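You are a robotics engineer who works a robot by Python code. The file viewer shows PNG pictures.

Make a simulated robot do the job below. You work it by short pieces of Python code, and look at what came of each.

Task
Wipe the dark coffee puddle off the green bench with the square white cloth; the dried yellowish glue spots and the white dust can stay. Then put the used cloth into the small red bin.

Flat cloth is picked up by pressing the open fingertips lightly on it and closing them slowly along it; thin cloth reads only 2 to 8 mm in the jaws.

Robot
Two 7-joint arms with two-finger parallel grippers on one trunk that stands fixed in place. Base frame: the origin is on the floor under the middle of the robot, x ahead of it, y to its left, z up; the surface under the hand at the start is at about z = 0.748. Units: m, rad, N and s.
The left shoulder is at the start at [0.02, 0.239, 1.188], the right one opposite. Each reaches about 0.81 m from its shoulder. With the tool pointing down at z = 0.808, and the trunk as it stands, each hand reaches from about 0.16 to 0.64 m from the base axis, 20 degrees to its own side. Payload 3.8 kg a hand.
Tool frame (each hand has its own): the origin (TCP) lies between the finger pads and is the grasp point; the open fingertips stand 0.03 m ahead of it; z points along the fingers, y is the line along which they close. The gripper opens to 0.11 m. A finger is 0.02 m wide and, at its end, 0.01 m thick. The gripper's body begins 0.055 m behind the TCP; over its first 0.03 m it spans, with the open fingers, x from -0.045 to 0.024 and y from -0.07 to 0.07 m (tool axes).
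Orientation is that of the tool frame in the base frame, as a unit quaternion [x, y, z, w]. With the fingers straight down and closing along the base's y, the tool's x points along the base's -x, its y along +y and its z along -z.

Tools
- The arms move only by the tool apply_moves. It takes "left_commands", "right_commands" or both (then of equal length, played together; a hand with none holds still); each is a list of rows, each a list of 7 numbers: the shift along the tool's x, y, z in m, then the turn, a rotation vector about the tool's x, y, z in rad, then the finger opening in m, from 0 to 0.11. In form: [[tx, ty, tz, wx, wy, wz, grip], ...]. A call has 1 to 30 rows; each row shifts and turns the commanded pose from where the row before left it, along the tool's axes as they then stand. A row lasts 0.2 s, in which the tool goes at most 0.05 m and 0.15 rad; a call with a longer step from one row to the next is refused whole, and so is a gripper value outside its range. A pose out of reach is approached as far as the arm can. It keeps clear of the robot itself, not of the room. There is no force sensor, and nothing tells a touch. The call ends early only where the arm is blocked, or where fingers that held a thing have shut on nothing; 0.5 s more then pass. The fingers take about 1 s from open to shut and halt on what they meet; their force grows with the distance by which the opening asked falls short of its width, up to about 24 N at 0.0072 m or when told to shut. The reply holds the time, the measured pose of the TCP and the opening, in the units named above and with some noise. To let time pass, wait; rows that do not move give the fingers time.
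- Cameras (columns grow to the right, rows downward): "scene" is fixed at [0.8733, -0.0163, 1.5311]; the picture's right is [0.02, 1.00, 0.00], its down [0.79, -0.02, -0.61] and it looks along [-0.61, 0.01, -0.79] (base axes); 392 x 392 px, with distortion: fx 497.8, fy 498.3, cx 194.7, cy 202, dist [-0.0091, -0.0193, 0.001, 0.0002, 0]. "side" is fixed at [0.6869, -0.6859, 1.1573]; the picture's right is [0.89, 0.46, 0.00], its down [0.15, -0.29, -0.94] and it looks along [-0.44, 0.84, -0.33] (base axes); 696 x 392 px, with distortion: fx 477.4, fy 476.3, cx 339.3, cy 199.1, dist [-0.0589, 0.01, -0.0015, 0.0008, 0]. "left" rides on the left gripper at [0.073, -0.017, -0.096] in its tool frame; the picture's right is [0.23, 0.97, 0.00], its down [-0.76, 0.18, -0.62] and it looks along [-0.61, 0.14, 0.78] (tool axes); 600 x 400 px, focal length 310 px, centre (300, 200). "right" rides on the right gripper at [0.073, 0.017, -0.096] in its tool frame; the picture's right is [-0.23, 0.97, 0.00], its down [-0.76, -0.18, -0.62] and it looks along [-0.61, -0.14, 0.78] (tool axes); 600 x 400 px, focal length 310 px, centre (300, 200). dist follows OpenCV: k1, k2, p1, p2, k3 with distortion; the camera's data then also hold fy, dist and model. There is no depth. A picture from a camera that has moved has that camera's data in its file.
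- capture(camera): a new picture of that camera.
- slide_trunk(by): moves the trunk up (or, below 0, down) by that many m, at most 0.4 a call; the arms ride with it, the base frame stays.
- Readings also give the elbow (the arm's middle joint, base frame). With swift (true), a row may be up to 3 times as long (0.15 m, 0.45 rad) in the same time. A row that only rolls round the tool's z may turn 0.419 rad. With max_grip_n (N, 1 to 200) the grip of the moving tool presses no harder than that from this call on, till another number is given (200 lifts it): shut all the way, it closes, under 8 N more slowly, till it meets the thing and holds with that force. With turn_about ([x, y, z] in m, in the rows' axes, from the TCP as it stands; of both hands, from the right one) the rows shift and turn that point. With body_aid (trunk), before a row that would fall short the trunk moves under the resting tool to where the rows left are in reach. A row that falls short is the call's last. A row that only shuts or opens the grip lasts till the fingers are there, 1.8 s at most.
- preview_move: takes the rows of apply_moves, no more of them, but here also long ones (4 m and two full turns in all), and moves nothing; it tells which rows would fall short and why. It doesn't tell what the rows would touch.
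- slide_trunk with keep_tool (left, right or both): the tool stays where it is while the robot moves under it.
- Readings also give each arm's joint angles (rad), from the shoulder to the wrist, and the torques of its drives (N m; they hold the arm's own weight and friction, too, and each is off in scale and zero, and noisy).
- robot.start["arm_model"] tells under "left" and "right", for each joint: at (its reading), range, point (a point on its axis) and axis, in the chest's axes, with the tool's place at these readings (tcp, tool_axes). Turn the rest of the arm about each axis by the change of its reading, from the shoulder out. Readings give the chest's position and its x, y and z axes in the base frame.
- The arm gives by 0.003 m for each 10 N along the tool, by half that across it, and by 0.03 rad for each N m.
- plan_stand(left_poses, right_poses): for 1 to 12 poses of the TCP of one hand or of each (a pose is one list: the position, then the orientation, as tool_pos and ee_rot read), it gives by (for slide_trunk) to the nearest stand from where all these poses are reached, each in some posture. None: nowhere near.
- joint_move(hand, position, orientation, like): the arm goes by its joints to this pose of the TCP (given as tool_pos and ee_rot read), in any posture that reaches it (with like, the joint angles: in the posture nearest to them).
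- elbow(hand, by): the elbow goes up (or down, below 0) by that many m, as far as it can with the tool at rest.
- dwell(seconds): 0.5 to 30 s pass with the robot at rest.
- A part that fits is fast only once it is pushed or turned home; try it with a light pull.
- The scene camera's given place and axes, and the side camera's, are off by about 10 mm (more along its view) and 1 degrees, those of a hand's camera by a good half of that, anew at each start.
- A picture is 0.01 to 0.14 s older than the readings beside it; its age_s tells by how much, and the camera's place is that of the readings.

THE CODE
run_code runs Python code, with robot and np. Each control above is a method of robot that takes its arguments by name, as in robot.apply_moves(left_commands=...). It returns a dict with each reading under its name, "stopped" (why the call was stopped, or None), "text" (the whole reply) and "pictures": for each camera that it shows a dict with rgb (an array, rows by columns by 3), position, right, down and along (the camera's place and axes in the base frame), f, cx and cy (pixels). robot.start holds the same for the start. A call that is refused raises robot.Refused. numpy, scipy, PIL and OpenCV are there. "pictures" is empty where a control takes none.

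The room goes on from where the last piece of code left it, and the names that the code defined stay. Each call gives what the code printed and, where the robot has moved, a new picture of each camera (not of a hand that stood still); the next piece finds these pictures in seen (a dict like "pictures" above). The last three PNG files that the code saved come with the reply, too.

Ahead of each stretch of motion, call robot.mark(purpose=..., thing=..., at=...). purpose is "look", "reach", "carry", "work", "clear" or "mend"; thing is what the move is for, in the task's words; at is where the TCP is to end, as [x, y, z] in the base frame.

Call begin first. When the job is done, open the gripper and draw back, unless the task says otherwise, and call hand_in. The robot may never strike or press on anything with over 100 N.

Request:
begin()

```text
The code runs in /workdir/runs/start0.
clock: 0.0
left_tool_pos: [0.4441, 0.158, 1.0858]
left_ee_rot: [-0.001, 1.0, 0.0, 0.0]
left_gripper_width: 0.11
left_joint angles: [1.485, 0.611, -1.185, 1.765, 1.566, -1.915, 1.141]
left_joint torques: [15.92, 1.29, 6.05, 0.58, -0.02, 0.06, 0.0]
left_elbow: [0.2974, 0.4009, 1.1734]
right_tool_pos: [0.4554, -0.1685, 1.0398]
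right_ee_rot: [0.002, 1.0, 0.0, 0.0]
right_gripper_width: 0.1102
right_joint angles: [1.429, 0.642, -1.251, 1.747, -1.644, 1.82, -2.063]
right_joint torques: [15.65, 1.06, 6.61, 1.16, -0.07, 0.0, 0.11]
right_elbow: [0.2927, -0.4083, 1.159]
trunk travel left (down, up): [-0.285, 0.285]
chest position: [-0.0003, 0.0007, 1.1878]
chest axes: [[1.0, -0.0002, 0.0], [0.0002, 1.0, 0.0], [0.0, 0.0, 1.0]]
at 0 s; pictures: scene, right, left, side
```

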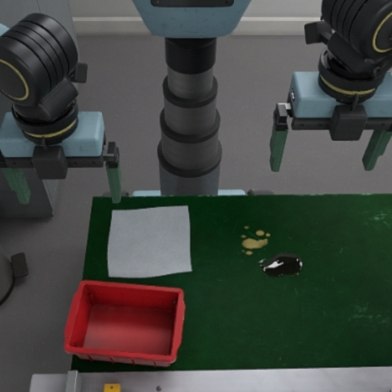

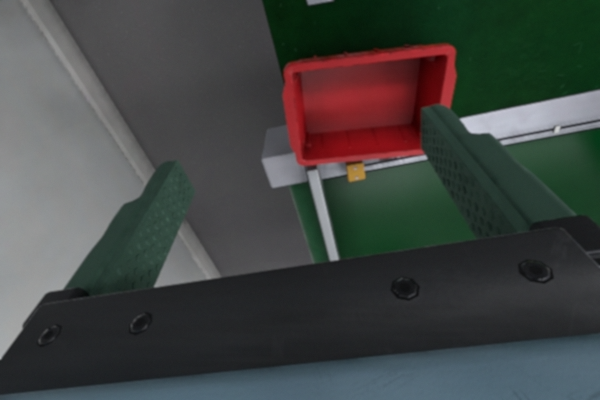

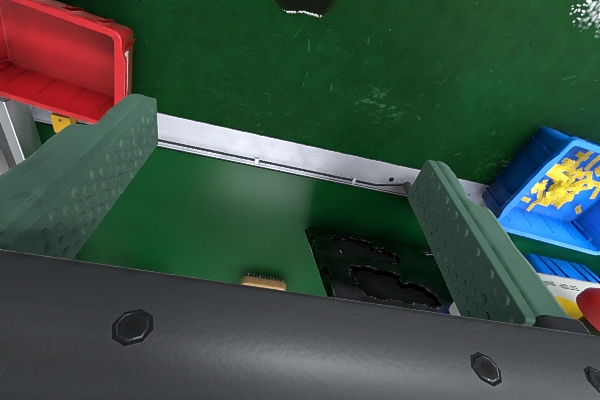

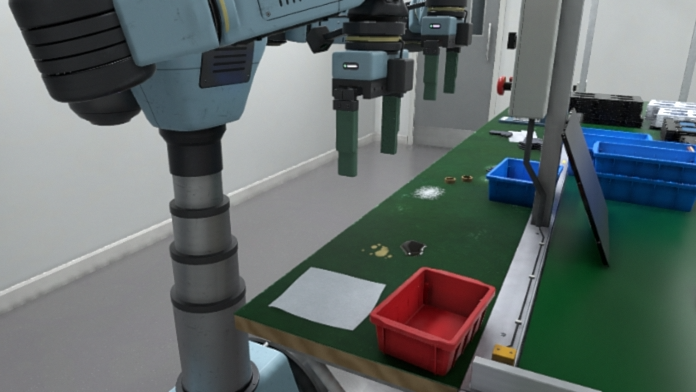

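```python
import cv2, json
from PIL import Image
S=robot.start
print({k:(v if k not in('pictures','text','arm_model') else None) for k,v in S.items()})
for k,p in S['pictures'].items():
    print(k,{a:(b if a!='rgb' else b.shape) for a,b in p.items()})
print(S['arm_model'])
def up(p,box,s,name):
    x0,y0,x1,y1=box
    im=cv2.resize(p['rgb'][y0:y1,x0:x1],None,fx=s,fy=s,interpolation=cv2.INTER_CUBIC)
    Image.fromarray(im).save(name)
up(S['pictures']['scene'],(50,180,392,392),4,'a.png')
up(S['pictures']['side'],(220,160,560,392),4,'b.png')
```

```text
{'stopped': None, 'text': None, 'clock': 0.0, 'left_tool_pos': [0.4441, 0.158, 1.0858], 'left_ee_rot': [-0.001, 1.0, 0.0, 0.0], 'left_gripper_width': 0.11, 'left_joint angles': [1.485, 0.611, -1.185, 1.765, 1.566, -1.915, 1.141], 'left_joint torques': [15.92, 1.29, 6.05, 0.58, -0.02, 0.06, 0.0], 'left_elbow': [0.2974, 0.4009, 1.1734], 'right_tool_pos': [0.4554, -0.1685, 1.0398], 'right_ee_rot': [0.002, 1.0, 0.0, 0.0], 'right_gripper_width': 0.1102, 'right_joint angles': [1.429, 0.642, -1.251, 1.747, -1.644, 1.82, -2.063], 'right_joint torques': [15.65, 1.06, 6.61, 1.16, -0.07, 0.0, 0.11], 'right_elbow': [0.2927, -0.4083, 1.159], 'trunk travel left (down, up)': [-0.285, 0.285], 'chest position': [-0.0003, 0.0007, 1.1878], 'chest axes': [[1.0, -0.0002, 0.0], [0.0002, 1.0, 0.0], [0.0, 0.0, 1.0]], 'pictures': None, 'arm_model': None}
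scene {'position': array([ 0.8733, -0.0163,  1.5311]), 'right': array([0.0205, 0.9998, 0.    ]), 'down': array([ 0.7912, -0.0162, -0.6113]), 'along': array([-0.6112,  0.0125, -0.7914]), 'f': 497.8, 'cx': 194.7, 'cy': 202.0, 'fy': 498.3, 'dist': array([-0.0091, -0.0193,  0.001 ,  0.0002,  0.    ]), 'model': 'radial', 'age_s': 0.096, 'rgb': (392, 392, 3)}
right {'position': array([ 0.3841, -0.153 ,  1.1364]), 'right': array([2.271e-01, 9.739e-01, 4.000e-04]), 'down': array([ 0.7622, -0.178 ,  0.6224]), 'along': array([ 0.6062, -0.141 , -0.7827]), 'f': 310.5, 'cx': 300.0, 'cy': 200.0, 'age_s': 0.102, 'rgb': (400, 600, 3)}
left {'position': array([0.3707, 0.1402, 1.1794]), 'right': array([-2.27e-01,  9.74e-01, -1.00e-04]), 'down': array([0.7615, 0.1775, 0.6235]), 'along': array([ 0.6072,  0.1414, -0.7818]), 'f': 310.5, 'cx': 300.0, 'cy': 200.0, 'age_s': 0.112, 'rgb': (400, 600, 3)}
side {'position': array([ 0.6869, -0.6859,  1.1573]), 'right': array([0.8867, 0.4623, 0.    ]), 'down': array([ 0.1527, -0.2929, -0.9439]), 'along': array([-0.4363,  0.837 , -0.3303]), 'f': 477.4, 'cx': 339.3, 'cy': 199.1, 'fy': 476.3, 'dist': array([-0.0589,  0.01  , -0.0015,  0.0008,  0.    ]), 'model': 'radial', 'age_s': 0.093, 'rgb': (392, 696, 3)}
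{'left': {'at': [1.48475, 0.61052, -1.18508, 1.76488, 1.56521, -1.9141, 1.1411], 'range': [[-1.15192, 2.96706], [-0.40143, 2.56563], [-2.56563, 2.56563], [0.03491, 2.51327], [-2.86234, 2.86234], [-2.00713, 2.00713], [-3.00197, 3.00197]], 'point': [[0.02, 0.1698, 0.0], [0.02, 0.2388, 0.0], [0.099, 0.2943, -0.0068], [0.2998, 0.4012, -0.013], [0.3642, 0.332, 0.0189], [0.4438, 0.1589, 0.087], [0.4438, 0.1589, 0.032]], 'axis': [[0.0, -1.0, 0.0], [0.0859, 0.0, 0.9963], [-0.8163, -0.5733, 0.0704], [0.1353, -0.3082, -0.9417], [-0.3936, 0.8554, -0.3365], [-0.9085, -0.4179, 0.0003], [0.0003, 0.0001, 1.0]], 'slides': [False, False, False, False, False, False, False], 'tcp': [0.4438, 0.1589, -0.103], 'tool_axes': [[-1.0, -0.0015, 0.0003], [-0.0015, 1.0, -0.0001], [-0.0003, -0.0001, -1.0]]}, 'right': {'at': [1.42908, 0.64228, -1.25192, 1.74777, -1.64375, 1.81985, -2.06263], 'range': [[-1.15192, 2.96706], [-0.40143, 2.56563], [-2.56563, 2.56563], [0.03491, 2.51327], [-2.86234, 2.86234], [-2.00713, 2.00713], [-3.00197, 3.00197]], 'point': [[0.02, -0.1698, 0.0], [0.02, -0.2388, 0.0], [0.0967, -0.2967, -0.0109], [0.2935, -0.4094, -0.0297], [0.3634, -0.3416, -0.0083], [0.4562, -0.1688, 0.0415], [0.4562, -0.1688, -0.0135]], 'axis': [[0.0, -1.0, 0.0], [-0.1412, 0.0, -0.99], [0.7927, -0.599, -0.1131], [-0.0518, -0.251, 0.9666], [0.4584, 0.8539, 0.2463], [-0.8811, 0.4729, 0.0002], [-0.0003, -0.0002, -1.0]], 'slides': [False, False, False, False, False, False, False], 'tcp': [0.4561, -0.1688, -0.1485], 'tool_axes': [[-1.0, 0.0008, 0.0003], [0.0008, 1.0, -0.0002], [-0.0003, -0.0002, -1.0]]}}
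at 0 s; pictures: a.png, b.png
```

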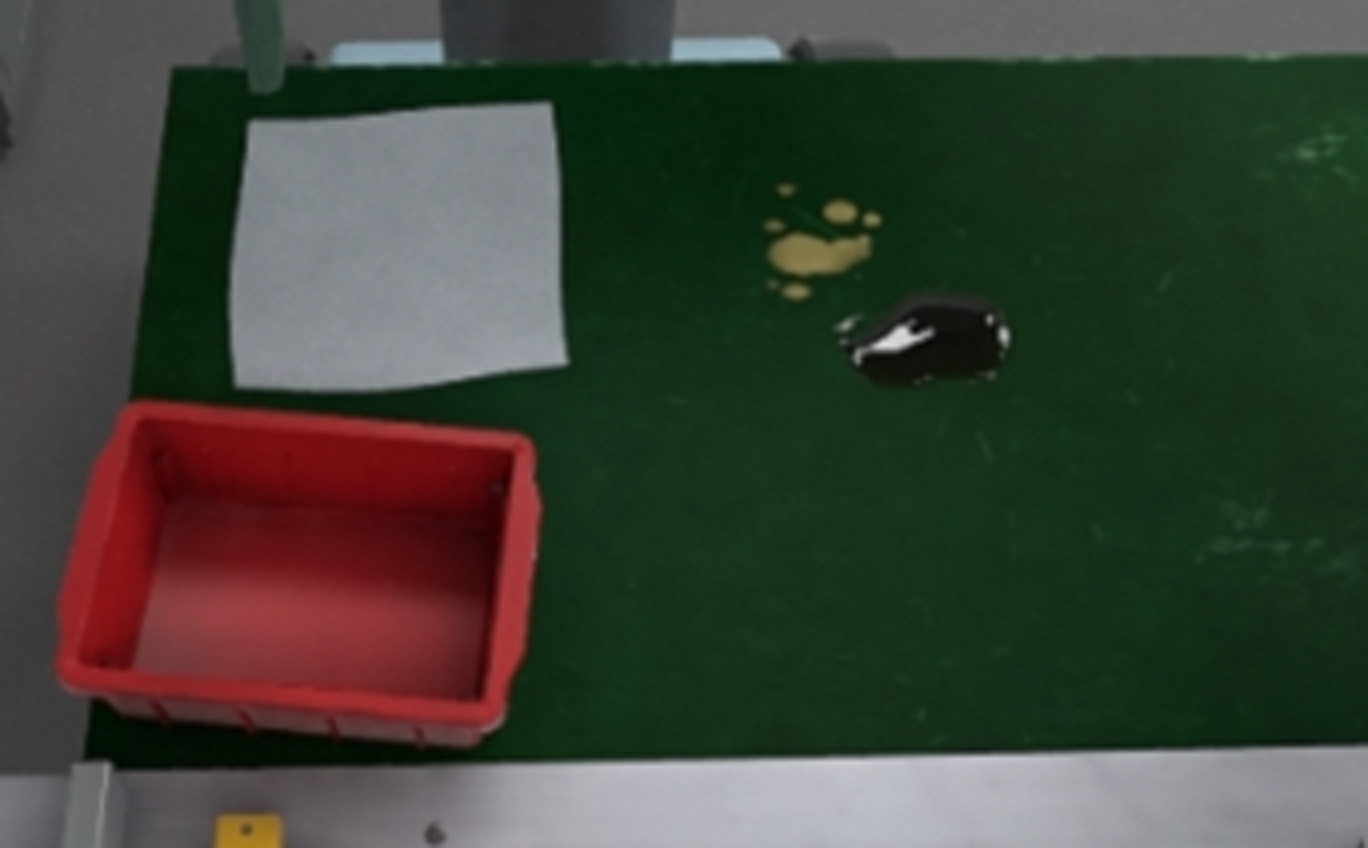

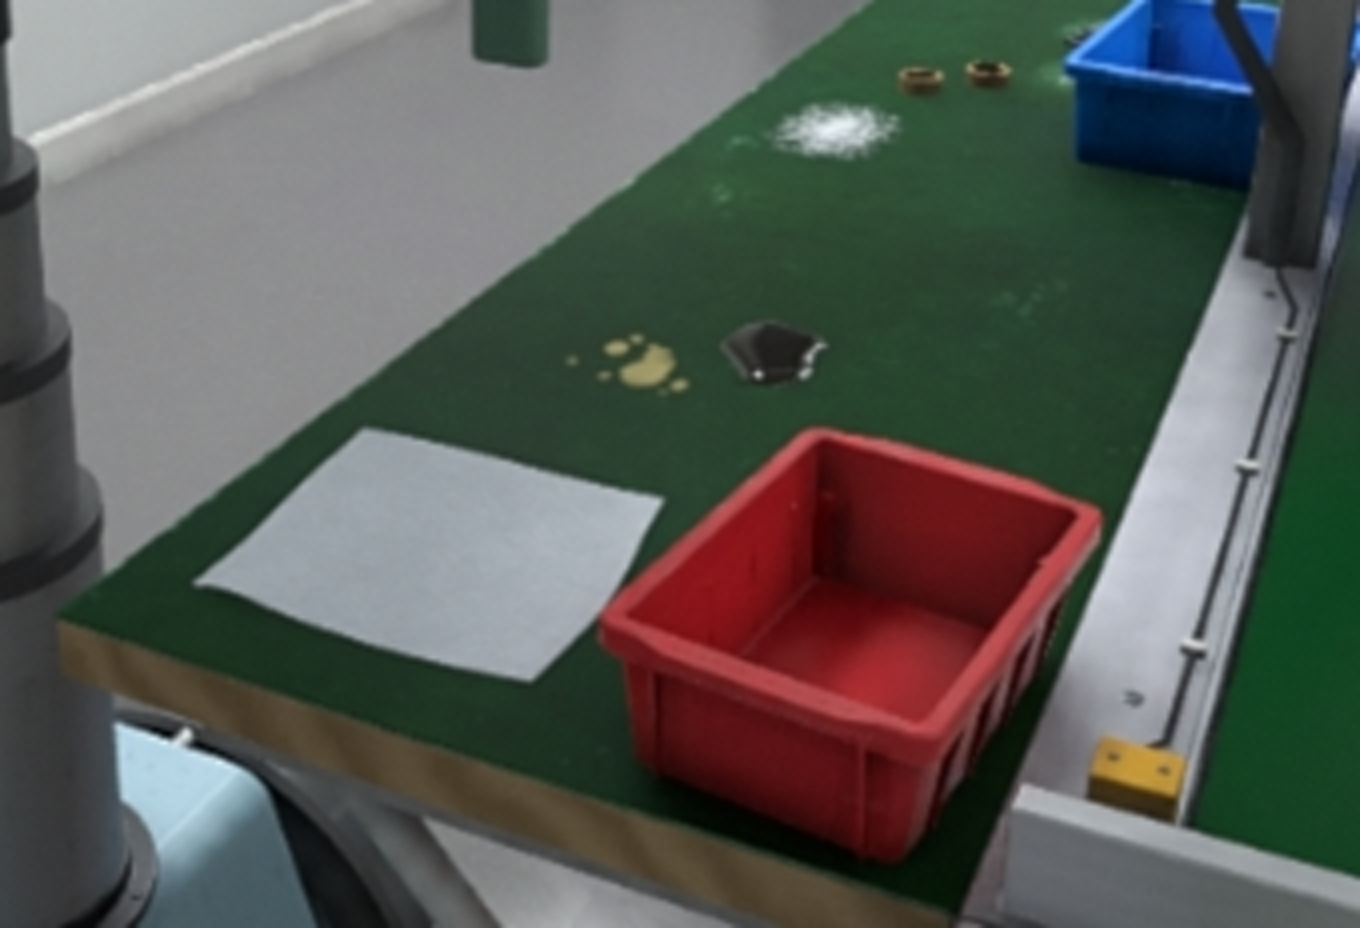

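```python
from scipy.spatial.transform import Rotation as R
np.set_printoptions(precision=4,suppress=True)
def KD(p):
    return np.array([[p['f'],0,p['cx']],[0,p.get('fy',p['f']),p['cy']],[0,0,1.]]),np.array(p.get('dist',np.zeros(5)),float)
def ray(p,uv):
    K,D=KD(p)
    n=cv2.undistortPoints(np.array([[uv]],float),K,D)[0,0]
    d=np.array(p['right'])*n[0]+np.array(p['down'])*n[1]+np.array(p['along'])
    return np.array(p['position']),d/np.linalg.norm(d)
def onz(p,uv,z=0.748):
    o,d=ray(p,uv); return o+d*(z-o[2])/d[2]
def proj(p,P):
    K,D=KD(p)
    M=np.array([p['right'],p['down'],p['along']])
    Q=(np.atleast_2d(P)-np.array(p['position']))@M.T
    return cv2.projectPoints(Q.reshape(-1,1,3).astype(float),np.zeros(3),np.zeros(3),K,D)[0].reshape(-1,2)
def tri(obs):
    A=np.zeros((3,3));b=np.zeros(3);rs=[]
    for p,uv in obs:
        o,d=ray(p,uv);M=np.eye(3)-np.outer(d,d);A+=M;b+=M@o;rs.append((M,o))
    x=np.linalg.solve(A,b)
    return x,[round(float(np.linalg.norm(M@(x-o))),4) for M,o in rs]
P0=S['pictures'];sc=P0['scene'];sd=P0['side']
fa=lambda x,y:(50+(x+.5)/4-.5,180+(y+.5)/4-.5)
fb=lambda x,y:(220+(x+.5)/4-.5,160+(y+.5)/4-.5)
pts={'c1':((249,120),(194,583)),'c2':((552,102),(366,428)),'c3':((569,364),(665,499)),'c4':((235,387),(533,682)),'tab':((172,68),(60,615)),'glue':((841,211),(616,348)),'glue2':((796,292),(680,385)),'pud':((930,340),(773,351)),
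'b1':((130,405),(603,620)),'b2':((530,437),(815,430)),'b3':((498,722),(1100,512)),'b4':((60,678),(935,752))}
for k,(a,b) in pts.items():
    print(k,onz(sc,fa(*a)),onz(sd,fb(*b)),tri([(sc,fa(*a)),(sd,fb(*b))]))
def ortho(p,xr=(0.2,0.7),yr=(-0.3,0.4),z=0.748,res=0.0007):
    xs=np.arange(xr[0],xr[1],res);ys=np.arange(yr[0],yr[1],res)
    X,Y=np.meshgrid(xs,ys,indexing='ij')
    K,D=KD(p);M=np.array([p['right'],p['down'],p['along']])
    Q=(np.stack([X,Y,np.full_like(X,z)],-1)-np.array(p['position']))@M.T
    x=Q[...,0]/Q[...,2];y=Q[...,1]/Q[...,2];r=x*x+y*y;k=1+D[0]*r+D[1]*r*r
    u=K[0,0]*(x*k+2*D[2]*x*y+D[3]*(r+2*x*x))+K[0,2];v=K[1,1]*(y*k+D[2]*(r+2*y*y)+2*D[3]*x*y)+K[1,2]
    u[Q[...,2]<=0]=-1
    im=cv2.remap(p['rgb'],u.astype('f4'),v.astype('f4'),cv2.INTER_CUBIC)
    for gx in np.arange(np.ceil(xr[0]/.05)*.05,xr[1],.05):
        for gy in np.arange(np.ceil(yr[0]/.05)*.05,yr[1],.05):
            c=(int((gy-yr[0])/res),int((gx-xr[0])/res));cv2.drawMarker(im,c,(255,255,0),cv2.MARKER_CROSS,6)
        cv2.putText(im,'%.2f'%gx,(2,int((gx-xr[0])/res)),0,.4,(255,255,0))
    for gy in np.arange(np.ceil(yr[0]/.05)*.05,yr[1],.05):
        cv2.putText(im,'%.2f'%gy,(int((gy-yr[0])/res),12),0,.4,(255,255,0))
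    return im
Image.fromarray(ortho(sc)).save('a.png');Image.fromarray(ortho(P0['left'])).save('b.png');Image.fromarray(ortho(P0['right'])).save('c.png')
```

```text
c1 [ 0.284  -0.1671  0.748 ] [ 0.283  -0.1559  0.748 ] (array([ 0.2901, -0.1655,  0.7556]), [0.0003, 0.0003])
c2 [ 0.276  -0.0181  0.748 ] [ 0.2753 -0.009   0.748 ] (array([ 0.2806, -0.018 ,  0.7536]), [0.0002, 0.0002])
c3 [ 0.424  -0.0122  0.748 ] [ 0.4231 -0.0066  0.748 ] (array([ 0.4255, -0.0122,  0.7513]), [0.0003, 0.0003])
c4 [ 0.4326 -0.1612  0.748 ] [ 0.4317 -0.1536  0.748 ] (array([ 0.4352, -0.1603,  0.753 ]), [0.0003, 0.0003])
tab [ 0.2507 -0.2083  0.748 ] [ 0.2507 -0.1993  0.748 ] (array([ 0.2566, -0.2066,  0.7544]), [0.0007, 0.0007])
glue [0.3438 0.1183 0.748 ] [0.3425 0.1248 0.748 ] (array([0.3458, 0.1177, 0.7514]), [0.0003, 0.0003])
glue2 [0.3883 0.093  0.748 ] [0.3872 0.1001 0.748 ] (array([0.3903, 0.0925, 0.7518]), [0.0003, 0.0003])
pud [0.4149 0.1515 0.748 ] [0.4143 0.1579 0.748 ] (array([0.4167, 0.1508, 0.7513]), [0.0002, 0.0002])
b1 [ 0.4407 -0.207   0.748 ] [ 0.4377 -0.1046  0.748 ] (array([ 0.475 , -0.192 ,  0.8096]), [0.0002, 0.0002])
b2 [ 0.4601 -0.0299  0.748 ] [0.4603 0.0847 0.748 ] (array([ 0.493 , -0.0288,  0.8087]), [0.0008, 0.0008])
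b3 [ 0.5865 -0.0433  0.748 ] [0.5926 0.0673 0.748 ] (array([ 0.607 , -0.0413,  0.8066]), [0.0009, 0.0009])
b4 [ 0.5649 -0.2209  0.748 ] [ 0.5732 -0.1276  0.748 ] (array([ 0.5884, -0.2058,  0.8056]), [0.0007, 0.0007])
at 0 s; pictures: a.png, b.png, c.png
```

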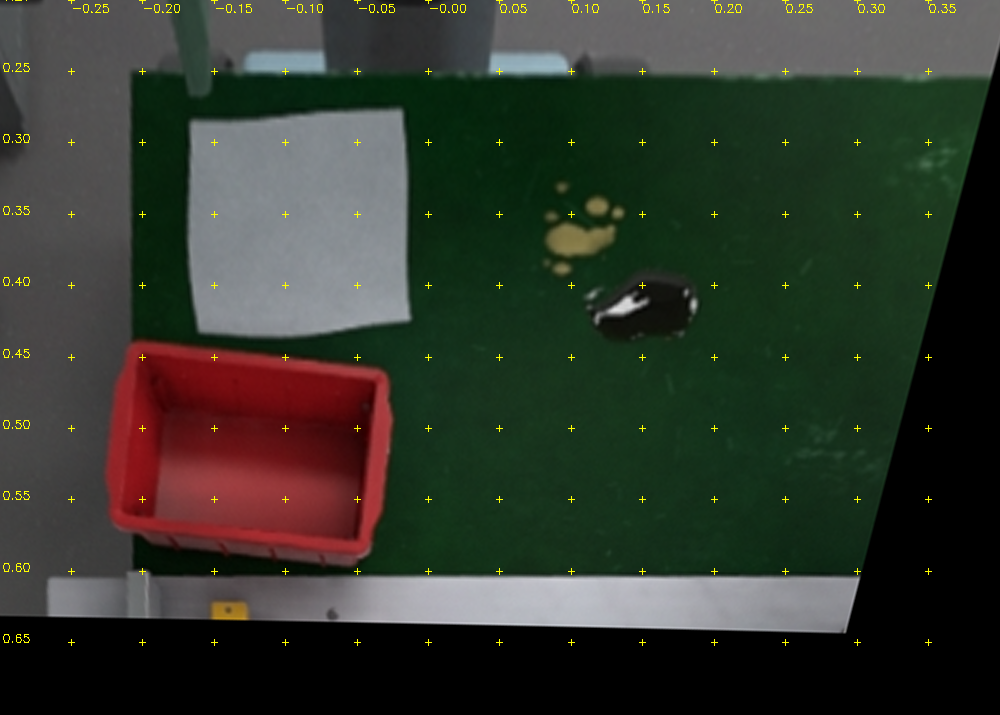

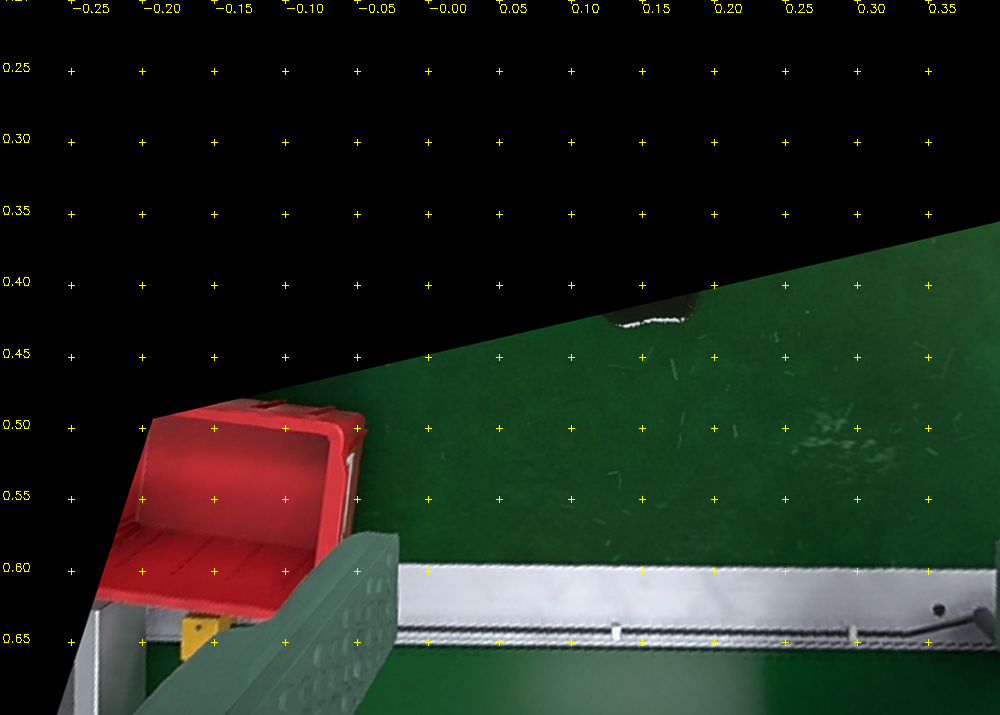

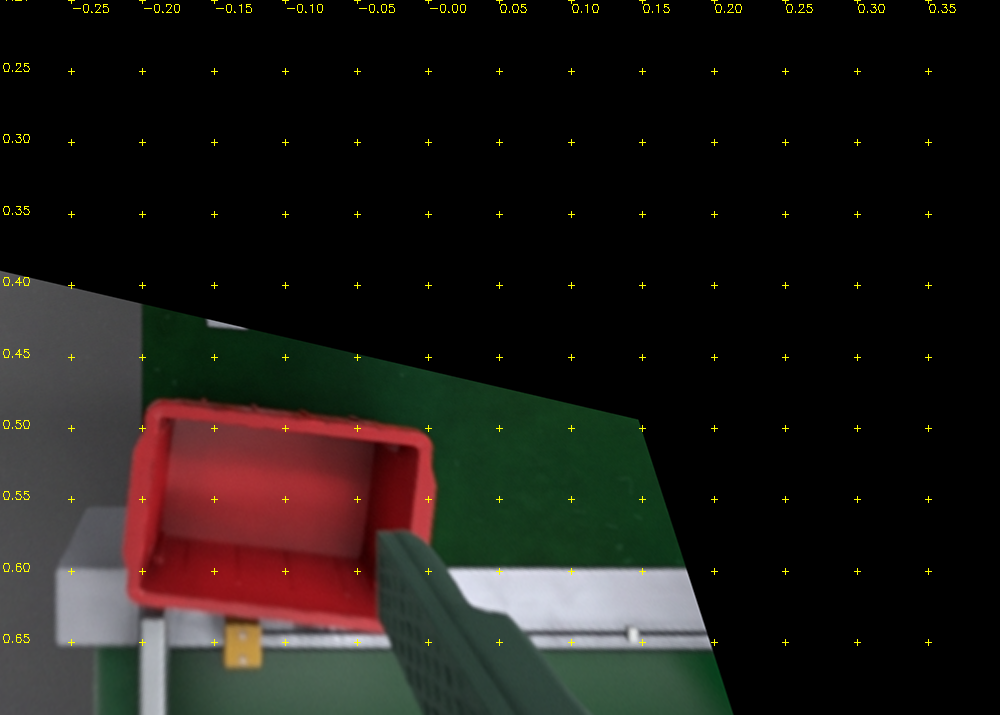

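```python
print('post',onz(sd,(532,223)),onz(sd,(548,226)))
print('button',tri([(sd,(500,86)),(P0['left'],(590,305))]))
o,d=ray(sd,(500,86))
for y in (0.3,0.35,0.4,0.45): print(o+d*(y-o[1])/d[1])
o,d=ray(sd,(511,116))
for y in (0.3,0.35,0.4,0.45): print('box',o+d*(y-o[1])/d[1])
up(sd,(300,0,640,240),4,'a.png')
cmd={h:[np.array(S[h+'_tool_pos']),R.from_quat(S[h+'_ee_rot'])] for h in('left','right')}
DOWN=R.from_quat([0,1,0,0])
def mkrows(h,wps,commit=False):
    p,r=cmd[h];rows=[]
    for P,Rr,g in wps:
        P=np.array(P,float)
        rows.append([*map(float,r.inv().apply(P-p)),*map(float,(r.inv()*Rr).as_rotvec()),float(g)]);p,r=P,Rr
    if commit: cmd[h]=[p,r]
    return rows
yaw=lambda a:R.from_euler('z',a,degrees=True)*DOWN
for a in (0,30):
  w=[((.352,-.086,.82),DOWN,.08),((.352,-.086,.778),DOWN,.08),((.352,-.086,.87),DOWN,0),((.41,.07,.80),yaw(a),0),((.41,.09,.78),yaw(a),0),((.41,.23,.78),yaw(a),0),((.44,.23,.78),yaw(a),0),((.38,.23,.78),yaw(a),0),((.41,.1,.78),yaw(a),0),((.41,.1,.92),yaw(a),0),((.535,-.112,.95),DOWN,0),((.535,-.112,.84),DOWN,0)]
  print(robot.preview_move(right_commands=mkrows('right',w))['text'])
for i in range(4):
    c=robot.capture(camera='scene');print(c['text'])
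```

```text
post [0.6139 0.4071 0.748 ] [0.6488 0.4047 0.748 ]
button (array([0.5143, 0.3851, 1.0528]), [0.0008, 0.0008])
[0.5276 0.3    1.0605]
[0.5195 0.35   1.0556]
[0.5115 0.4    1.0507]
[0.5034 0.45   1.0458]
box [0.5546 0.3    1.0037]
box [0.5479 0.35   0.9959]
box [0.5412 0.4    0.9882]
box [0.5345 0.45   0.9804]
right hand would fall short: row 6, 7, 8, 9, 10, 11, 12 (row 6: the arm would meet the robot's body; short by 0.073 m and 0.0 rad; another posture of the arm reaches the last pose; with body_aid the robot looks for a place from which the rows are in reach)
right hand would fall short: row 6, 7, 8, 9, 10, 11, 12 (row 6: the arm would meet the robot's body; short by 0.073 m and 0.0 rad; another posture of the arm reaches the last pose; with body_aid the robot looks for a place from which the rows are in reach)
taken
taken
taken
taken
at 0 s; pictures: scene, side, a.png
```

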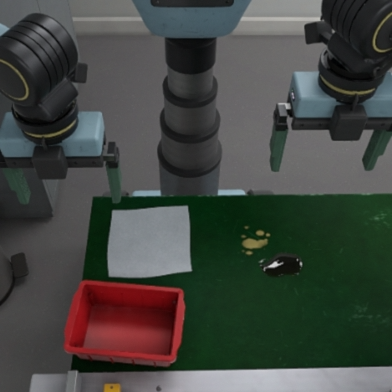

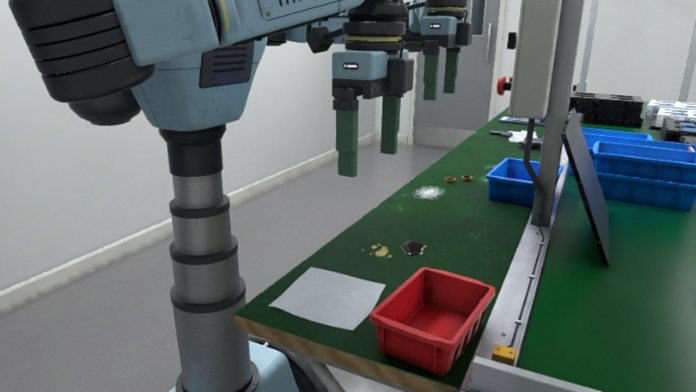

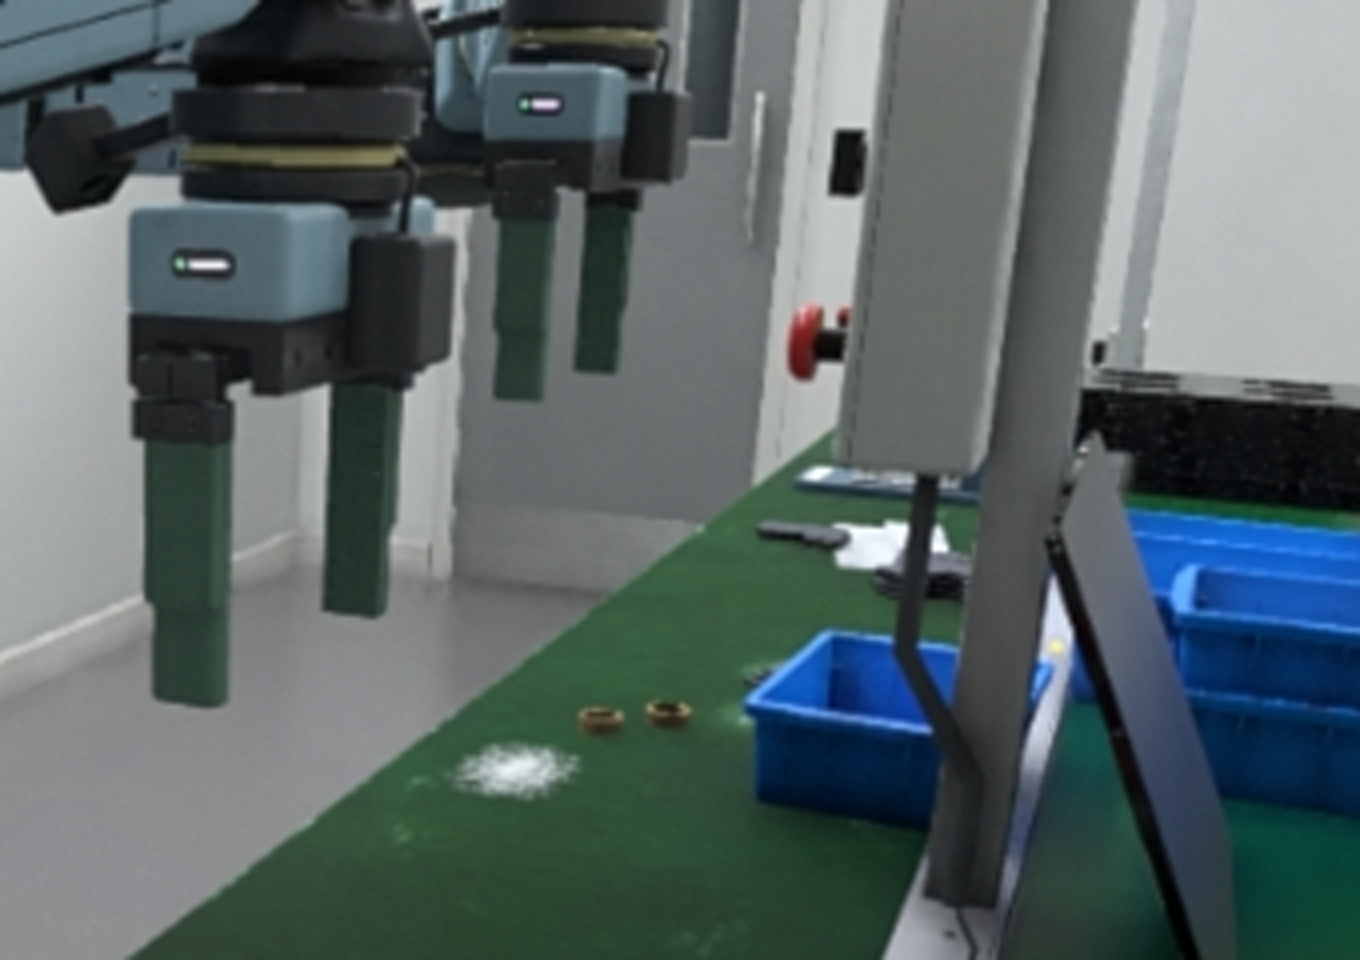

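```python
w=[((.352,-.086,.82),DOWN,.08),((.352,-.086,.778),DOWN,.08),((.352,-.086,.87),DOWN,0),((.41,.07,.80),DOWN,0),((.41,.09,.78),DOWN,0),((.41,.23,.78),DOWN,0),((.44,.23,.78),DOWN,0),((.38,.23,.78),DOWN,0),((.41,.1,.78),DOWN,0),((.41,.1,.92),DOWN,0),((.535,-.112,.95),DOWN,0),((.535,-.112,.84),DOWN,0)]
print('R',robot.preview_move(right_commands=mkrows('right',w),left_commands=mkrows('left',[((.33,.40,1.10),DOWN,.11)]*len(w)))['text'])
print('L alone',robot.preview_move(left_commands=mkrows('left',w))['text'])
for pr in [(.40,-.34,1.06),(.42,-.30,1.05)]:
  print('L',robot.preview_move(left_commands=mkrows('left',w),right_commands=mkrows('right',[(pr,DOWN,.11)]*len(w)))['text'])
print(robot.plan_stand(left_poses=[[*p,0,1,0,0] for p,_,_ in w])['text'])
print(robot.plan_stand(right_poses=[[*p,0,1,0,0] for p,_,_ in w])['text'])
print(c.keys())
```

```text
R right hand would fall short: row 6, 7, 8, 9 (row 6: the arm would meet the robot's body; short by 0.073 m and 0.0 rad; another posture of the arm reaches the last pose; with body_aid the robot looks for a place from which the rows are in reach)
L alone left hand would fall short: row 11, 12 (row 11: joint 2 at its end (1 is at the shoulder); short by 0.005 m and 0.0 rad; no clear posture reaches the last pose from here; it does with the tool turned by [-0.367, -0.367, 0.0] rad about the base axes; with body_aid the robot looks for a place from which the rows are in reach)
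L left hand would fall short: row 11, 12 (row 11: joint 2 at its end (1 is at the shoulder); short by 0.005 m and 0.0 rad; no clear posture reaches the last pose from here; it does with the tool turned by [-0.367, -0.367, 0.0] rad about the base axes; with body_aid the robot looks for a place from which the rows are in reach)
L left hand would fall short: row 11, 12 (row 11: joint 2 at its end (1 is at the shoulder); short by 0.005 m and 0.0 rad; no clear posture reaches the last pose from here; it does with the tool turned by [-0.367, -0.367, 0.0] rad about the base axes; with body_aid the robot looks for a place from which the rows are in reach)
by: None
by: None
dict_keys(['stopped', 'text', 'taken', 'pictures'])
at 0 s; pictures: scene, side
```

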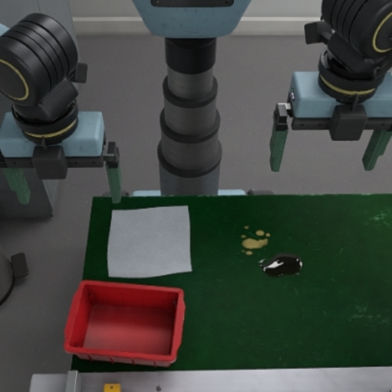

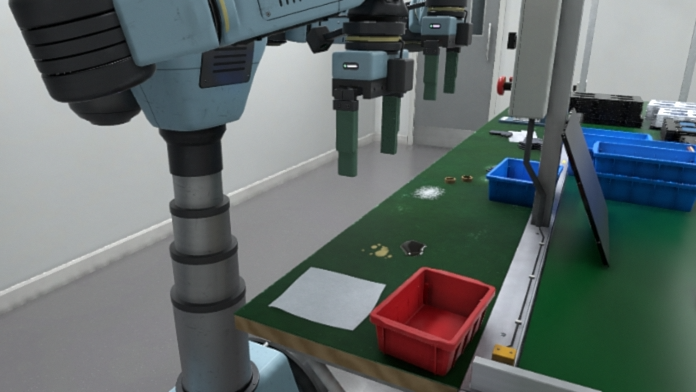

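```python
def lean(a): return R.from_rotvec(np.array([-1,-1,0])/np.sqrt(2)*np.radians(a))*DOWN
print(lean(15).apply([0,0,1]))
for a in (8,12,16,20):
  w2=w[:-2]+[((.535,-.112,.95),lean(a),0),((.535,-.112,.82),lean(a),0),((.54,-.13,.82),lean(a),0)]
  print(a,robot.preview_move(left_commands=mkrows('left',w2),right_commands=mkrows('right',[((.42,-.34,1.05),DOWN,.11)]*len(w2)))['text'])
AM=S['arm_model']['left']
def fk(q,chest=np.array([0,0,1.1878])):
    pts=[np.array(x) for x in AM['point']];ax=[np.array(x) for x in AM['axis']];tcp=np.array(AM['tcp'])
    for i in range(7):
        r=R.from_rotvec(ax[i]/np.linalg.norm(ax[i])*(q[i]-AM['at'][i]))
        for j in range(i+1,7):
            pts[j]=pts[i]+r.apply(pts[j]-pts[i]);ax[j]=r.apply(ax[j])
        tcp=pts[i]+r.apply(tcp-pts[i])
    J=np.array([np.cross(ax[i],tcp-pts[i]) for i in range(7)]).T
    return tcp+chest,J,[p+chest for p in pts]
print(fk(S['left_joint angles'])[:2])
```

```text
[ 0.183  -0.183  -0.9659]
8 left hand would fall short: row 12, 13 (row 12: the arm would meet the robot's body; short by 0.01 m and 0.0 rad; the last pose is in reach with the trunk moved by -0.2 m; with body_aid the robot looks for a place from which the rows are in reach)
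12 left hand would fall short: row 13 (row 13: joint 2 at its end (1 is at the shoulder); short by 0.007 m and 0.0 rad; the last pose is in reach with the trunk moved by -0.2 m; with body_aid the robot looks for a place from which the rows are in reach)
16 every row is in reach
20 every row is in reach
(array([0.4436, 0.1592, 1.0849]), array([[ 0.1029,  0.0793,  0.0646, -0.2003, -0.1625,  0.0794, -0.    ],
       [ 0.    ,  0.4309, -0.0542, -0.1233, -0.0748, -0.1726,  0.    ],
       [ 0.4236, -0.0068,  0.308 ,  0.0115,  0.0001, -0.0001,  0.    ]]))
at 0 s; pictures: scene, side
```

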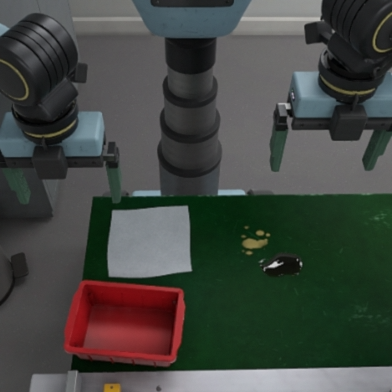

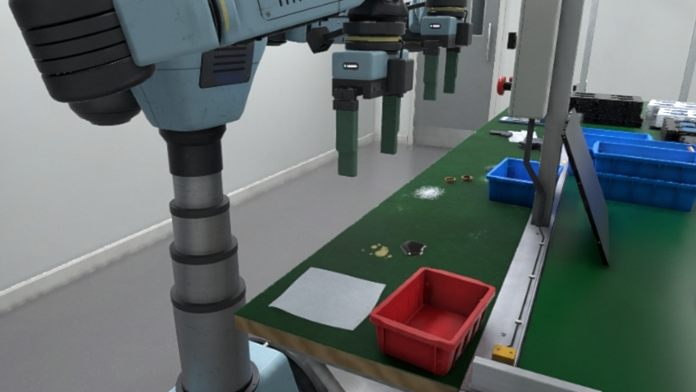

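```python
from scipy.spatial.transform import Slerp
from math import comb
def bez(ctrl,n,r0,r1,g0,g1,ease=0.6):
    ctrl=np.array(ctrl,float);m=len(ctrl)-1
    T=np.linspace(0,1,400);C=sum(comb(m,i)*((1-T)**(m-i)*T**i)[:,None]*ctrl[i] for i in range(m+1))
    L=np.r_[0,np.cumsum(np.linalg.norm(np.diff(C,axis=0),axis=1))];L/=max(L[-1],1e-9)
    sl=Slerp([0,1],R.concatenate([r0,r1]));out=[]
    for k in range(1,n+1):
        t=k/n;s=min(1,(1-ease)*t+ease*(3*t*t-2*t**3))
        out.append((np.array([np.interp(s,L,C[:,j]) for j in range(3)]),sl(s),g0+(g1-g0)*s))
    return out
log=[]
def rep(r):
    log.append(r)
    print('t',r['clock'],'stop',r['stopped'],'cmd',cmd['left'][0],'pos',r['left_tool_pos'],r['left_ee_rot'],'g',r['left_gripper_width'],'\n  q',r['left_joint angles'],'tau',r['left_joint torques'],'chest',r['chest position'])
pl,rl=cmd['left'];pr,rr=cmd['right']
wl=bez([pl,(.37,.02,1.0),(.352,-.086,.92),(.352,-.086,.81)],13,rl,DOWN,.11,.07)
wr=bez([pr,(.42,-.35,1.05)],7,rr,rr,.11,.11);wr+= [wr[-1]]*6
print(robot.preview_move(left_commands=mkrows('left',wl),right_commands=mkrows('right',wr))['text'])
robot.mark(purpose='reach',thing='square white cloth',at=[.352,-.086,.779])
r=robot.apply_moves(left_commands=mkrows('left',wl,True),right_commands=mkrows('right',wr,True));rep(r);print(r['text'])
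```

```text
every row is in reach
t 3.1 stop None cmd [ 0.352 -0.086  0.81 ] pos [0.3523, -0.0846, 0.81] [0.002, 1.0, 0.002, 0.0] g 0.0702 
  q [1.155, -0.01, -1.688, 1.466, 1.164, -1.428, 1.527] tau [14.24, -2.73, 5.78, 2.33, -0.02, 0.09, -0.01] chest [-0.0003, 0.0007, 1.1876]
clock: 3.1
left_tool_pos: [0.3523, -0.0846, 0.81]
left_ee_rot: [0.002, 1.0, 0.002, 0.0]
left_gripper_width: 0.0702
left_joint angles: [1.155, -0.01, -1.688, 1.466, 1.164, -1.428, 1.527]
left_joint torques: [14.24, -2.73, 5.78, 2.33, -0.02, 0.09, -0.01]
left_elbow: [0.3115, 0.2081, 1.0516]
right_tool_pos: [0.4219, -0.3494, 1.0502]
right_ee_rot: [0.002, 1.0, 0.0, 0.0]
right_gripper_width: 0.1102
right_joint angles: [1.44, 1.129, -1.243, 1.855, -1.566, 1.787, -2.424]
right_joint torques: [11.45, 1.14, 6.68, 0.73, -0.07, -0.04, 0.14]
right_elbow: [0.1829, -0.5183, 1.1775]
left joints allow a turn about the tool's z of: [4.538, -2.094]
right joints allow a turn about the tool's z of: [5.411, -0.524]
trunk travel left (down, up): [-0.285, 0.285]
chest position: [-0.0003, 0.0007, 1.1876]
chest axes: [[1.0, 0.0, 0.0], [0.0, 1.0, 0.0], [0.0, 0.0, 1.0]]
at 3 s; pictures: scene, right, left, side
```

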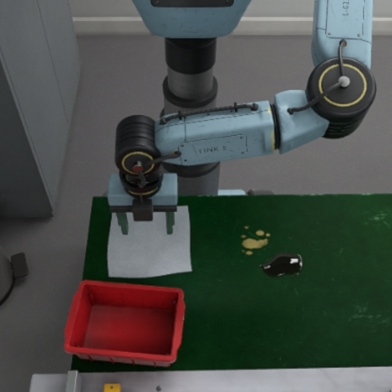

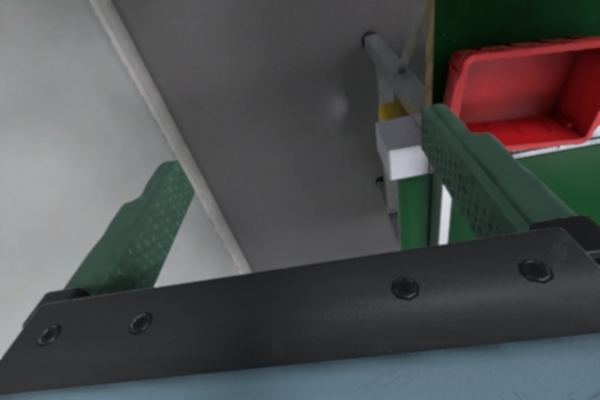

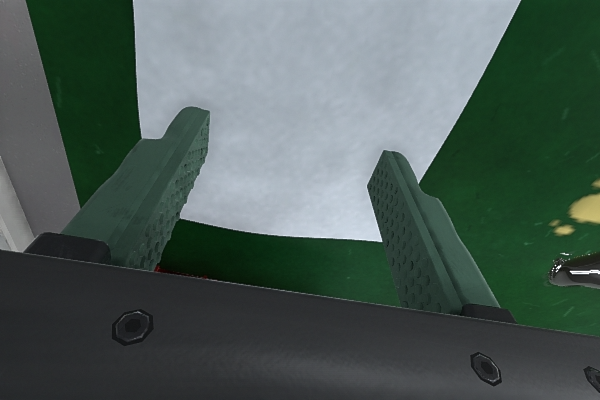

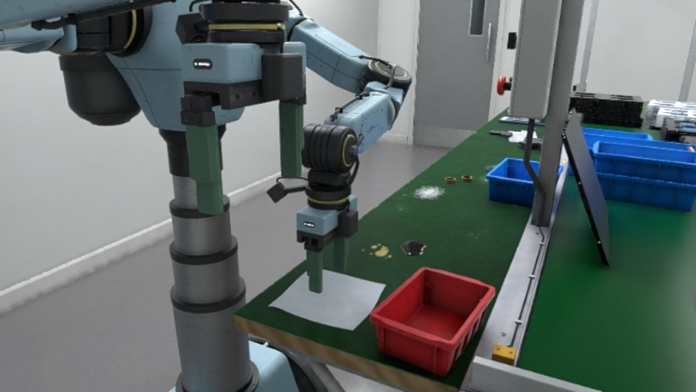

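```python
P1=dict(seen)
Image.fromarray(ortho(P1['left'],(0.22,0.5),(-0.25,0.22),res=0.0004)).save('a.png')
up(P1['side'],(260,220,400,340),8,'b.png');up(P1['scene'],(95,180,205,290),8,'c.png')
tp=np.array(r['left_tool_pos'])
for s in(-1,1):
    T=tp+[0,s*.04,-.03]
    print((proj(sd,T)[0]-(260,220)+.5)*8,(proj(sc,T)[0]-(95,180)+.5)*8,proj(P1['left'],T))
```

```text
[447.1876 558.2245] [281.9481 392.9791] [[216.3923 144.1549]]
[637.4404 388.8934] [631.4994 387.0606] [[382.9368 176.7112]]
at 3 s; pictures: a.png, b.png, c.png
```

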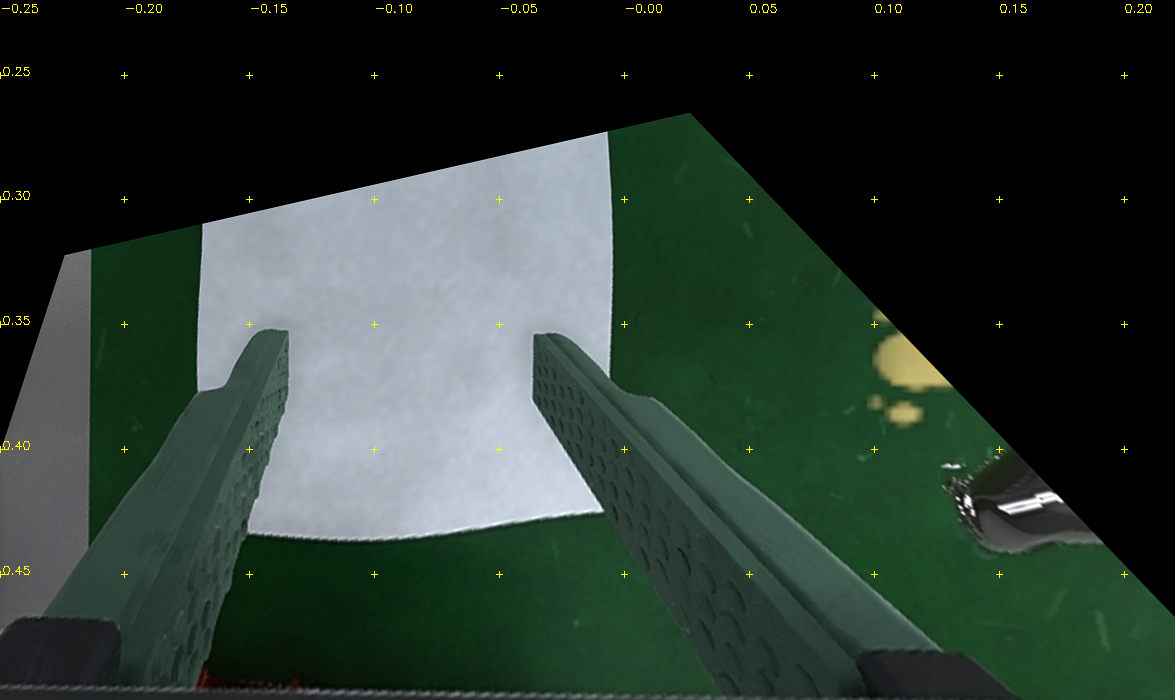

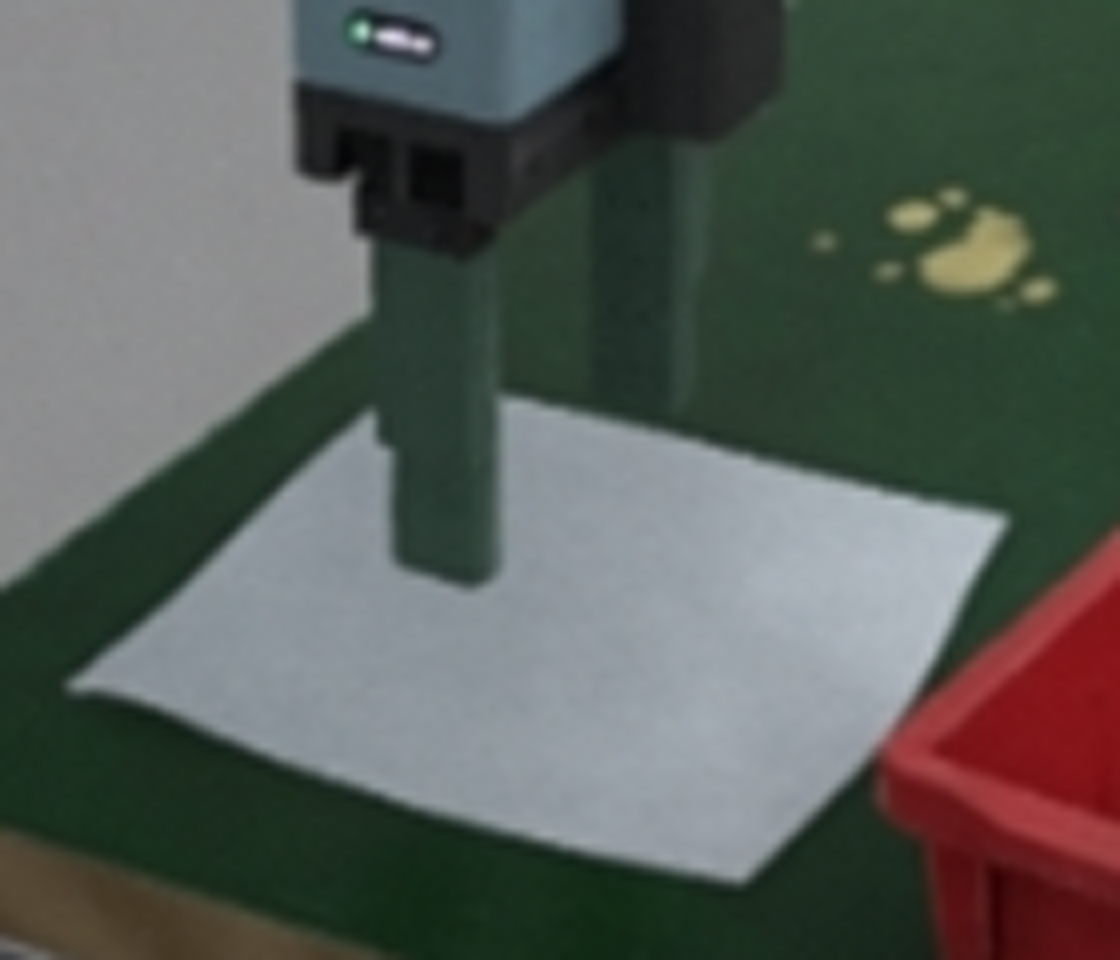

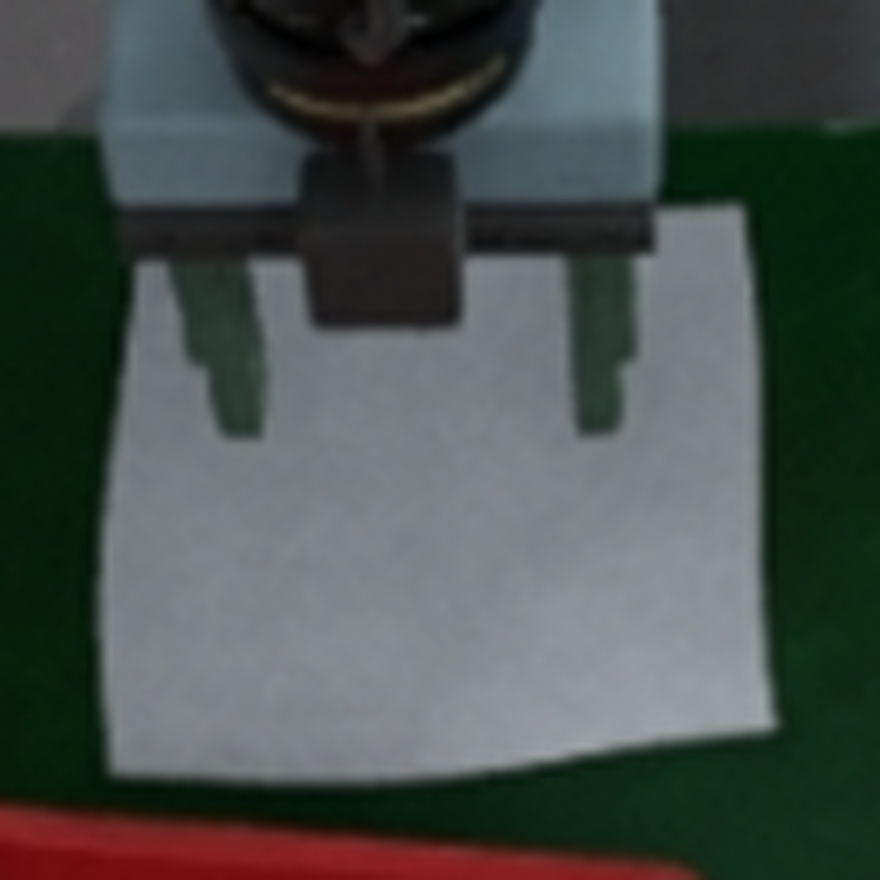

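```python
def force(r,ref):
    J=fk(r['left_joint angles'])[1]
    dt=np.array(r['left_joint torques'])-np.array(ref['left_joint torques'])
    return -np.linalg.lstsq(J.T,dt,rcond=None)[0]
def go(w,**k):
    r=robot.apply_moves(left_commands=mkrows('left',w,True),**k);rep(r);return r
ref0=r
r=go([((.352,-.085,z),DOWN,.07) for z in(.798,.789,.783,.7805,.779)])
print(force(r,ref0))
```

```text
t 4.3 stop None cmd [ 0.352 -0.085  0.779] pos [0.3526, -0.0843, 0.7807] [0.003, 1.0, 0.001, 0.001] g 0.0701 
  q [1.121, -0.021, -1.731, 1.41, 1.141, -1.367, 1.508] tau [12.51, -3.45, 4.81, 1.47, -0.13, 0.5, -0.06] chest [-0.0006, 0.001, 1.1874]
[-1.2652  3.8206  6.8561]
at 4 s; pictures: scene, left, side
```

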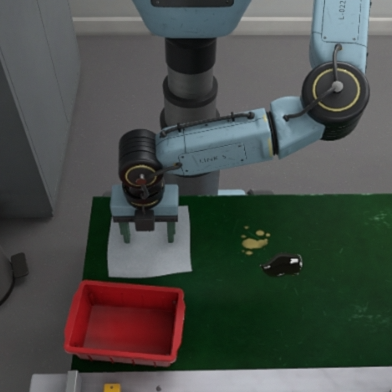

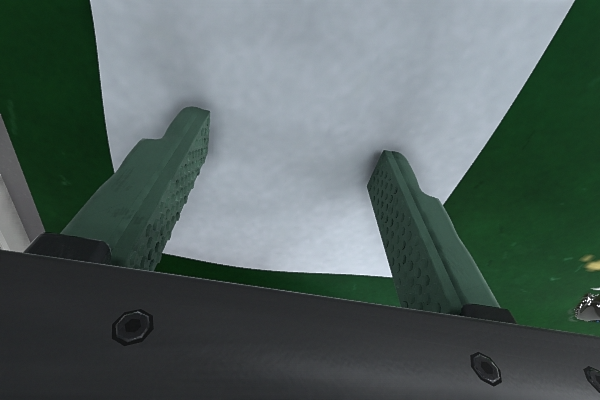

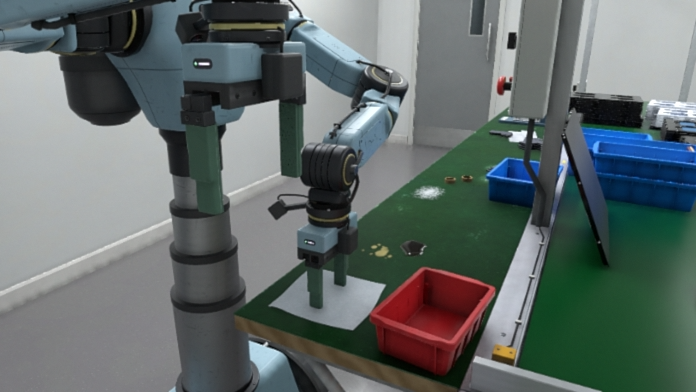

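```python
r=go([((.352,-.085,.779),DOWN,g) for g in (.064,.058,.052,.046,.040,.034,.028,.022,.016,.010,0,0)])
print(force(r,ref0))
```

```text
t 13.7 stop None cmd [ 0.352 -0.085  0.779] pos [0.3508, -0.0851, 0.7797] [-0.001, 1.0, -0.001, 0.001] g 0.0023 
  q [1.119, -0.021, -1.728, 1.408, 1.136, -1.368, 1.513] tau [12.8, -2.85, 4.83, 1.95, -0.09, 0.4, 0.0] chest [-0.0006, 0.0009, 1.1874]
[-0.3274  1.7983  4.7809]
at 14 s; pictures: scene, left, side
```

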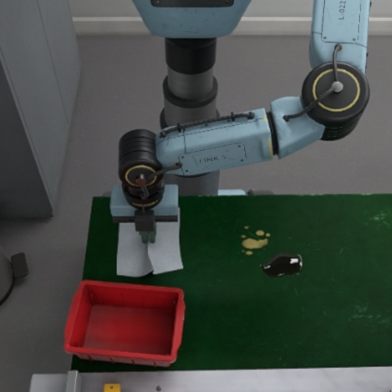

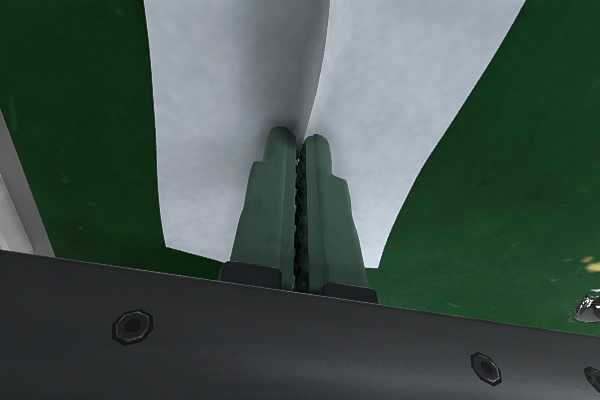

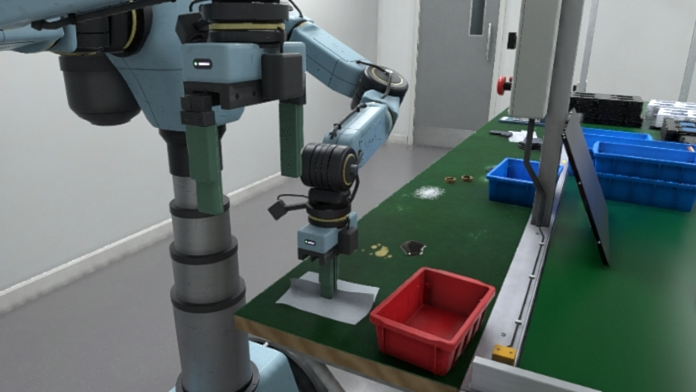

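```python
up(seen['side'],(260,220,440,340),7,'a.png');up(seen['scene'],(95,180,205,290),8,'b.png');up(seen['left'],(220,40,400,220),5,'c.png')
```

```text
at 14 s; pictures: a.png, b.png, c.png
```

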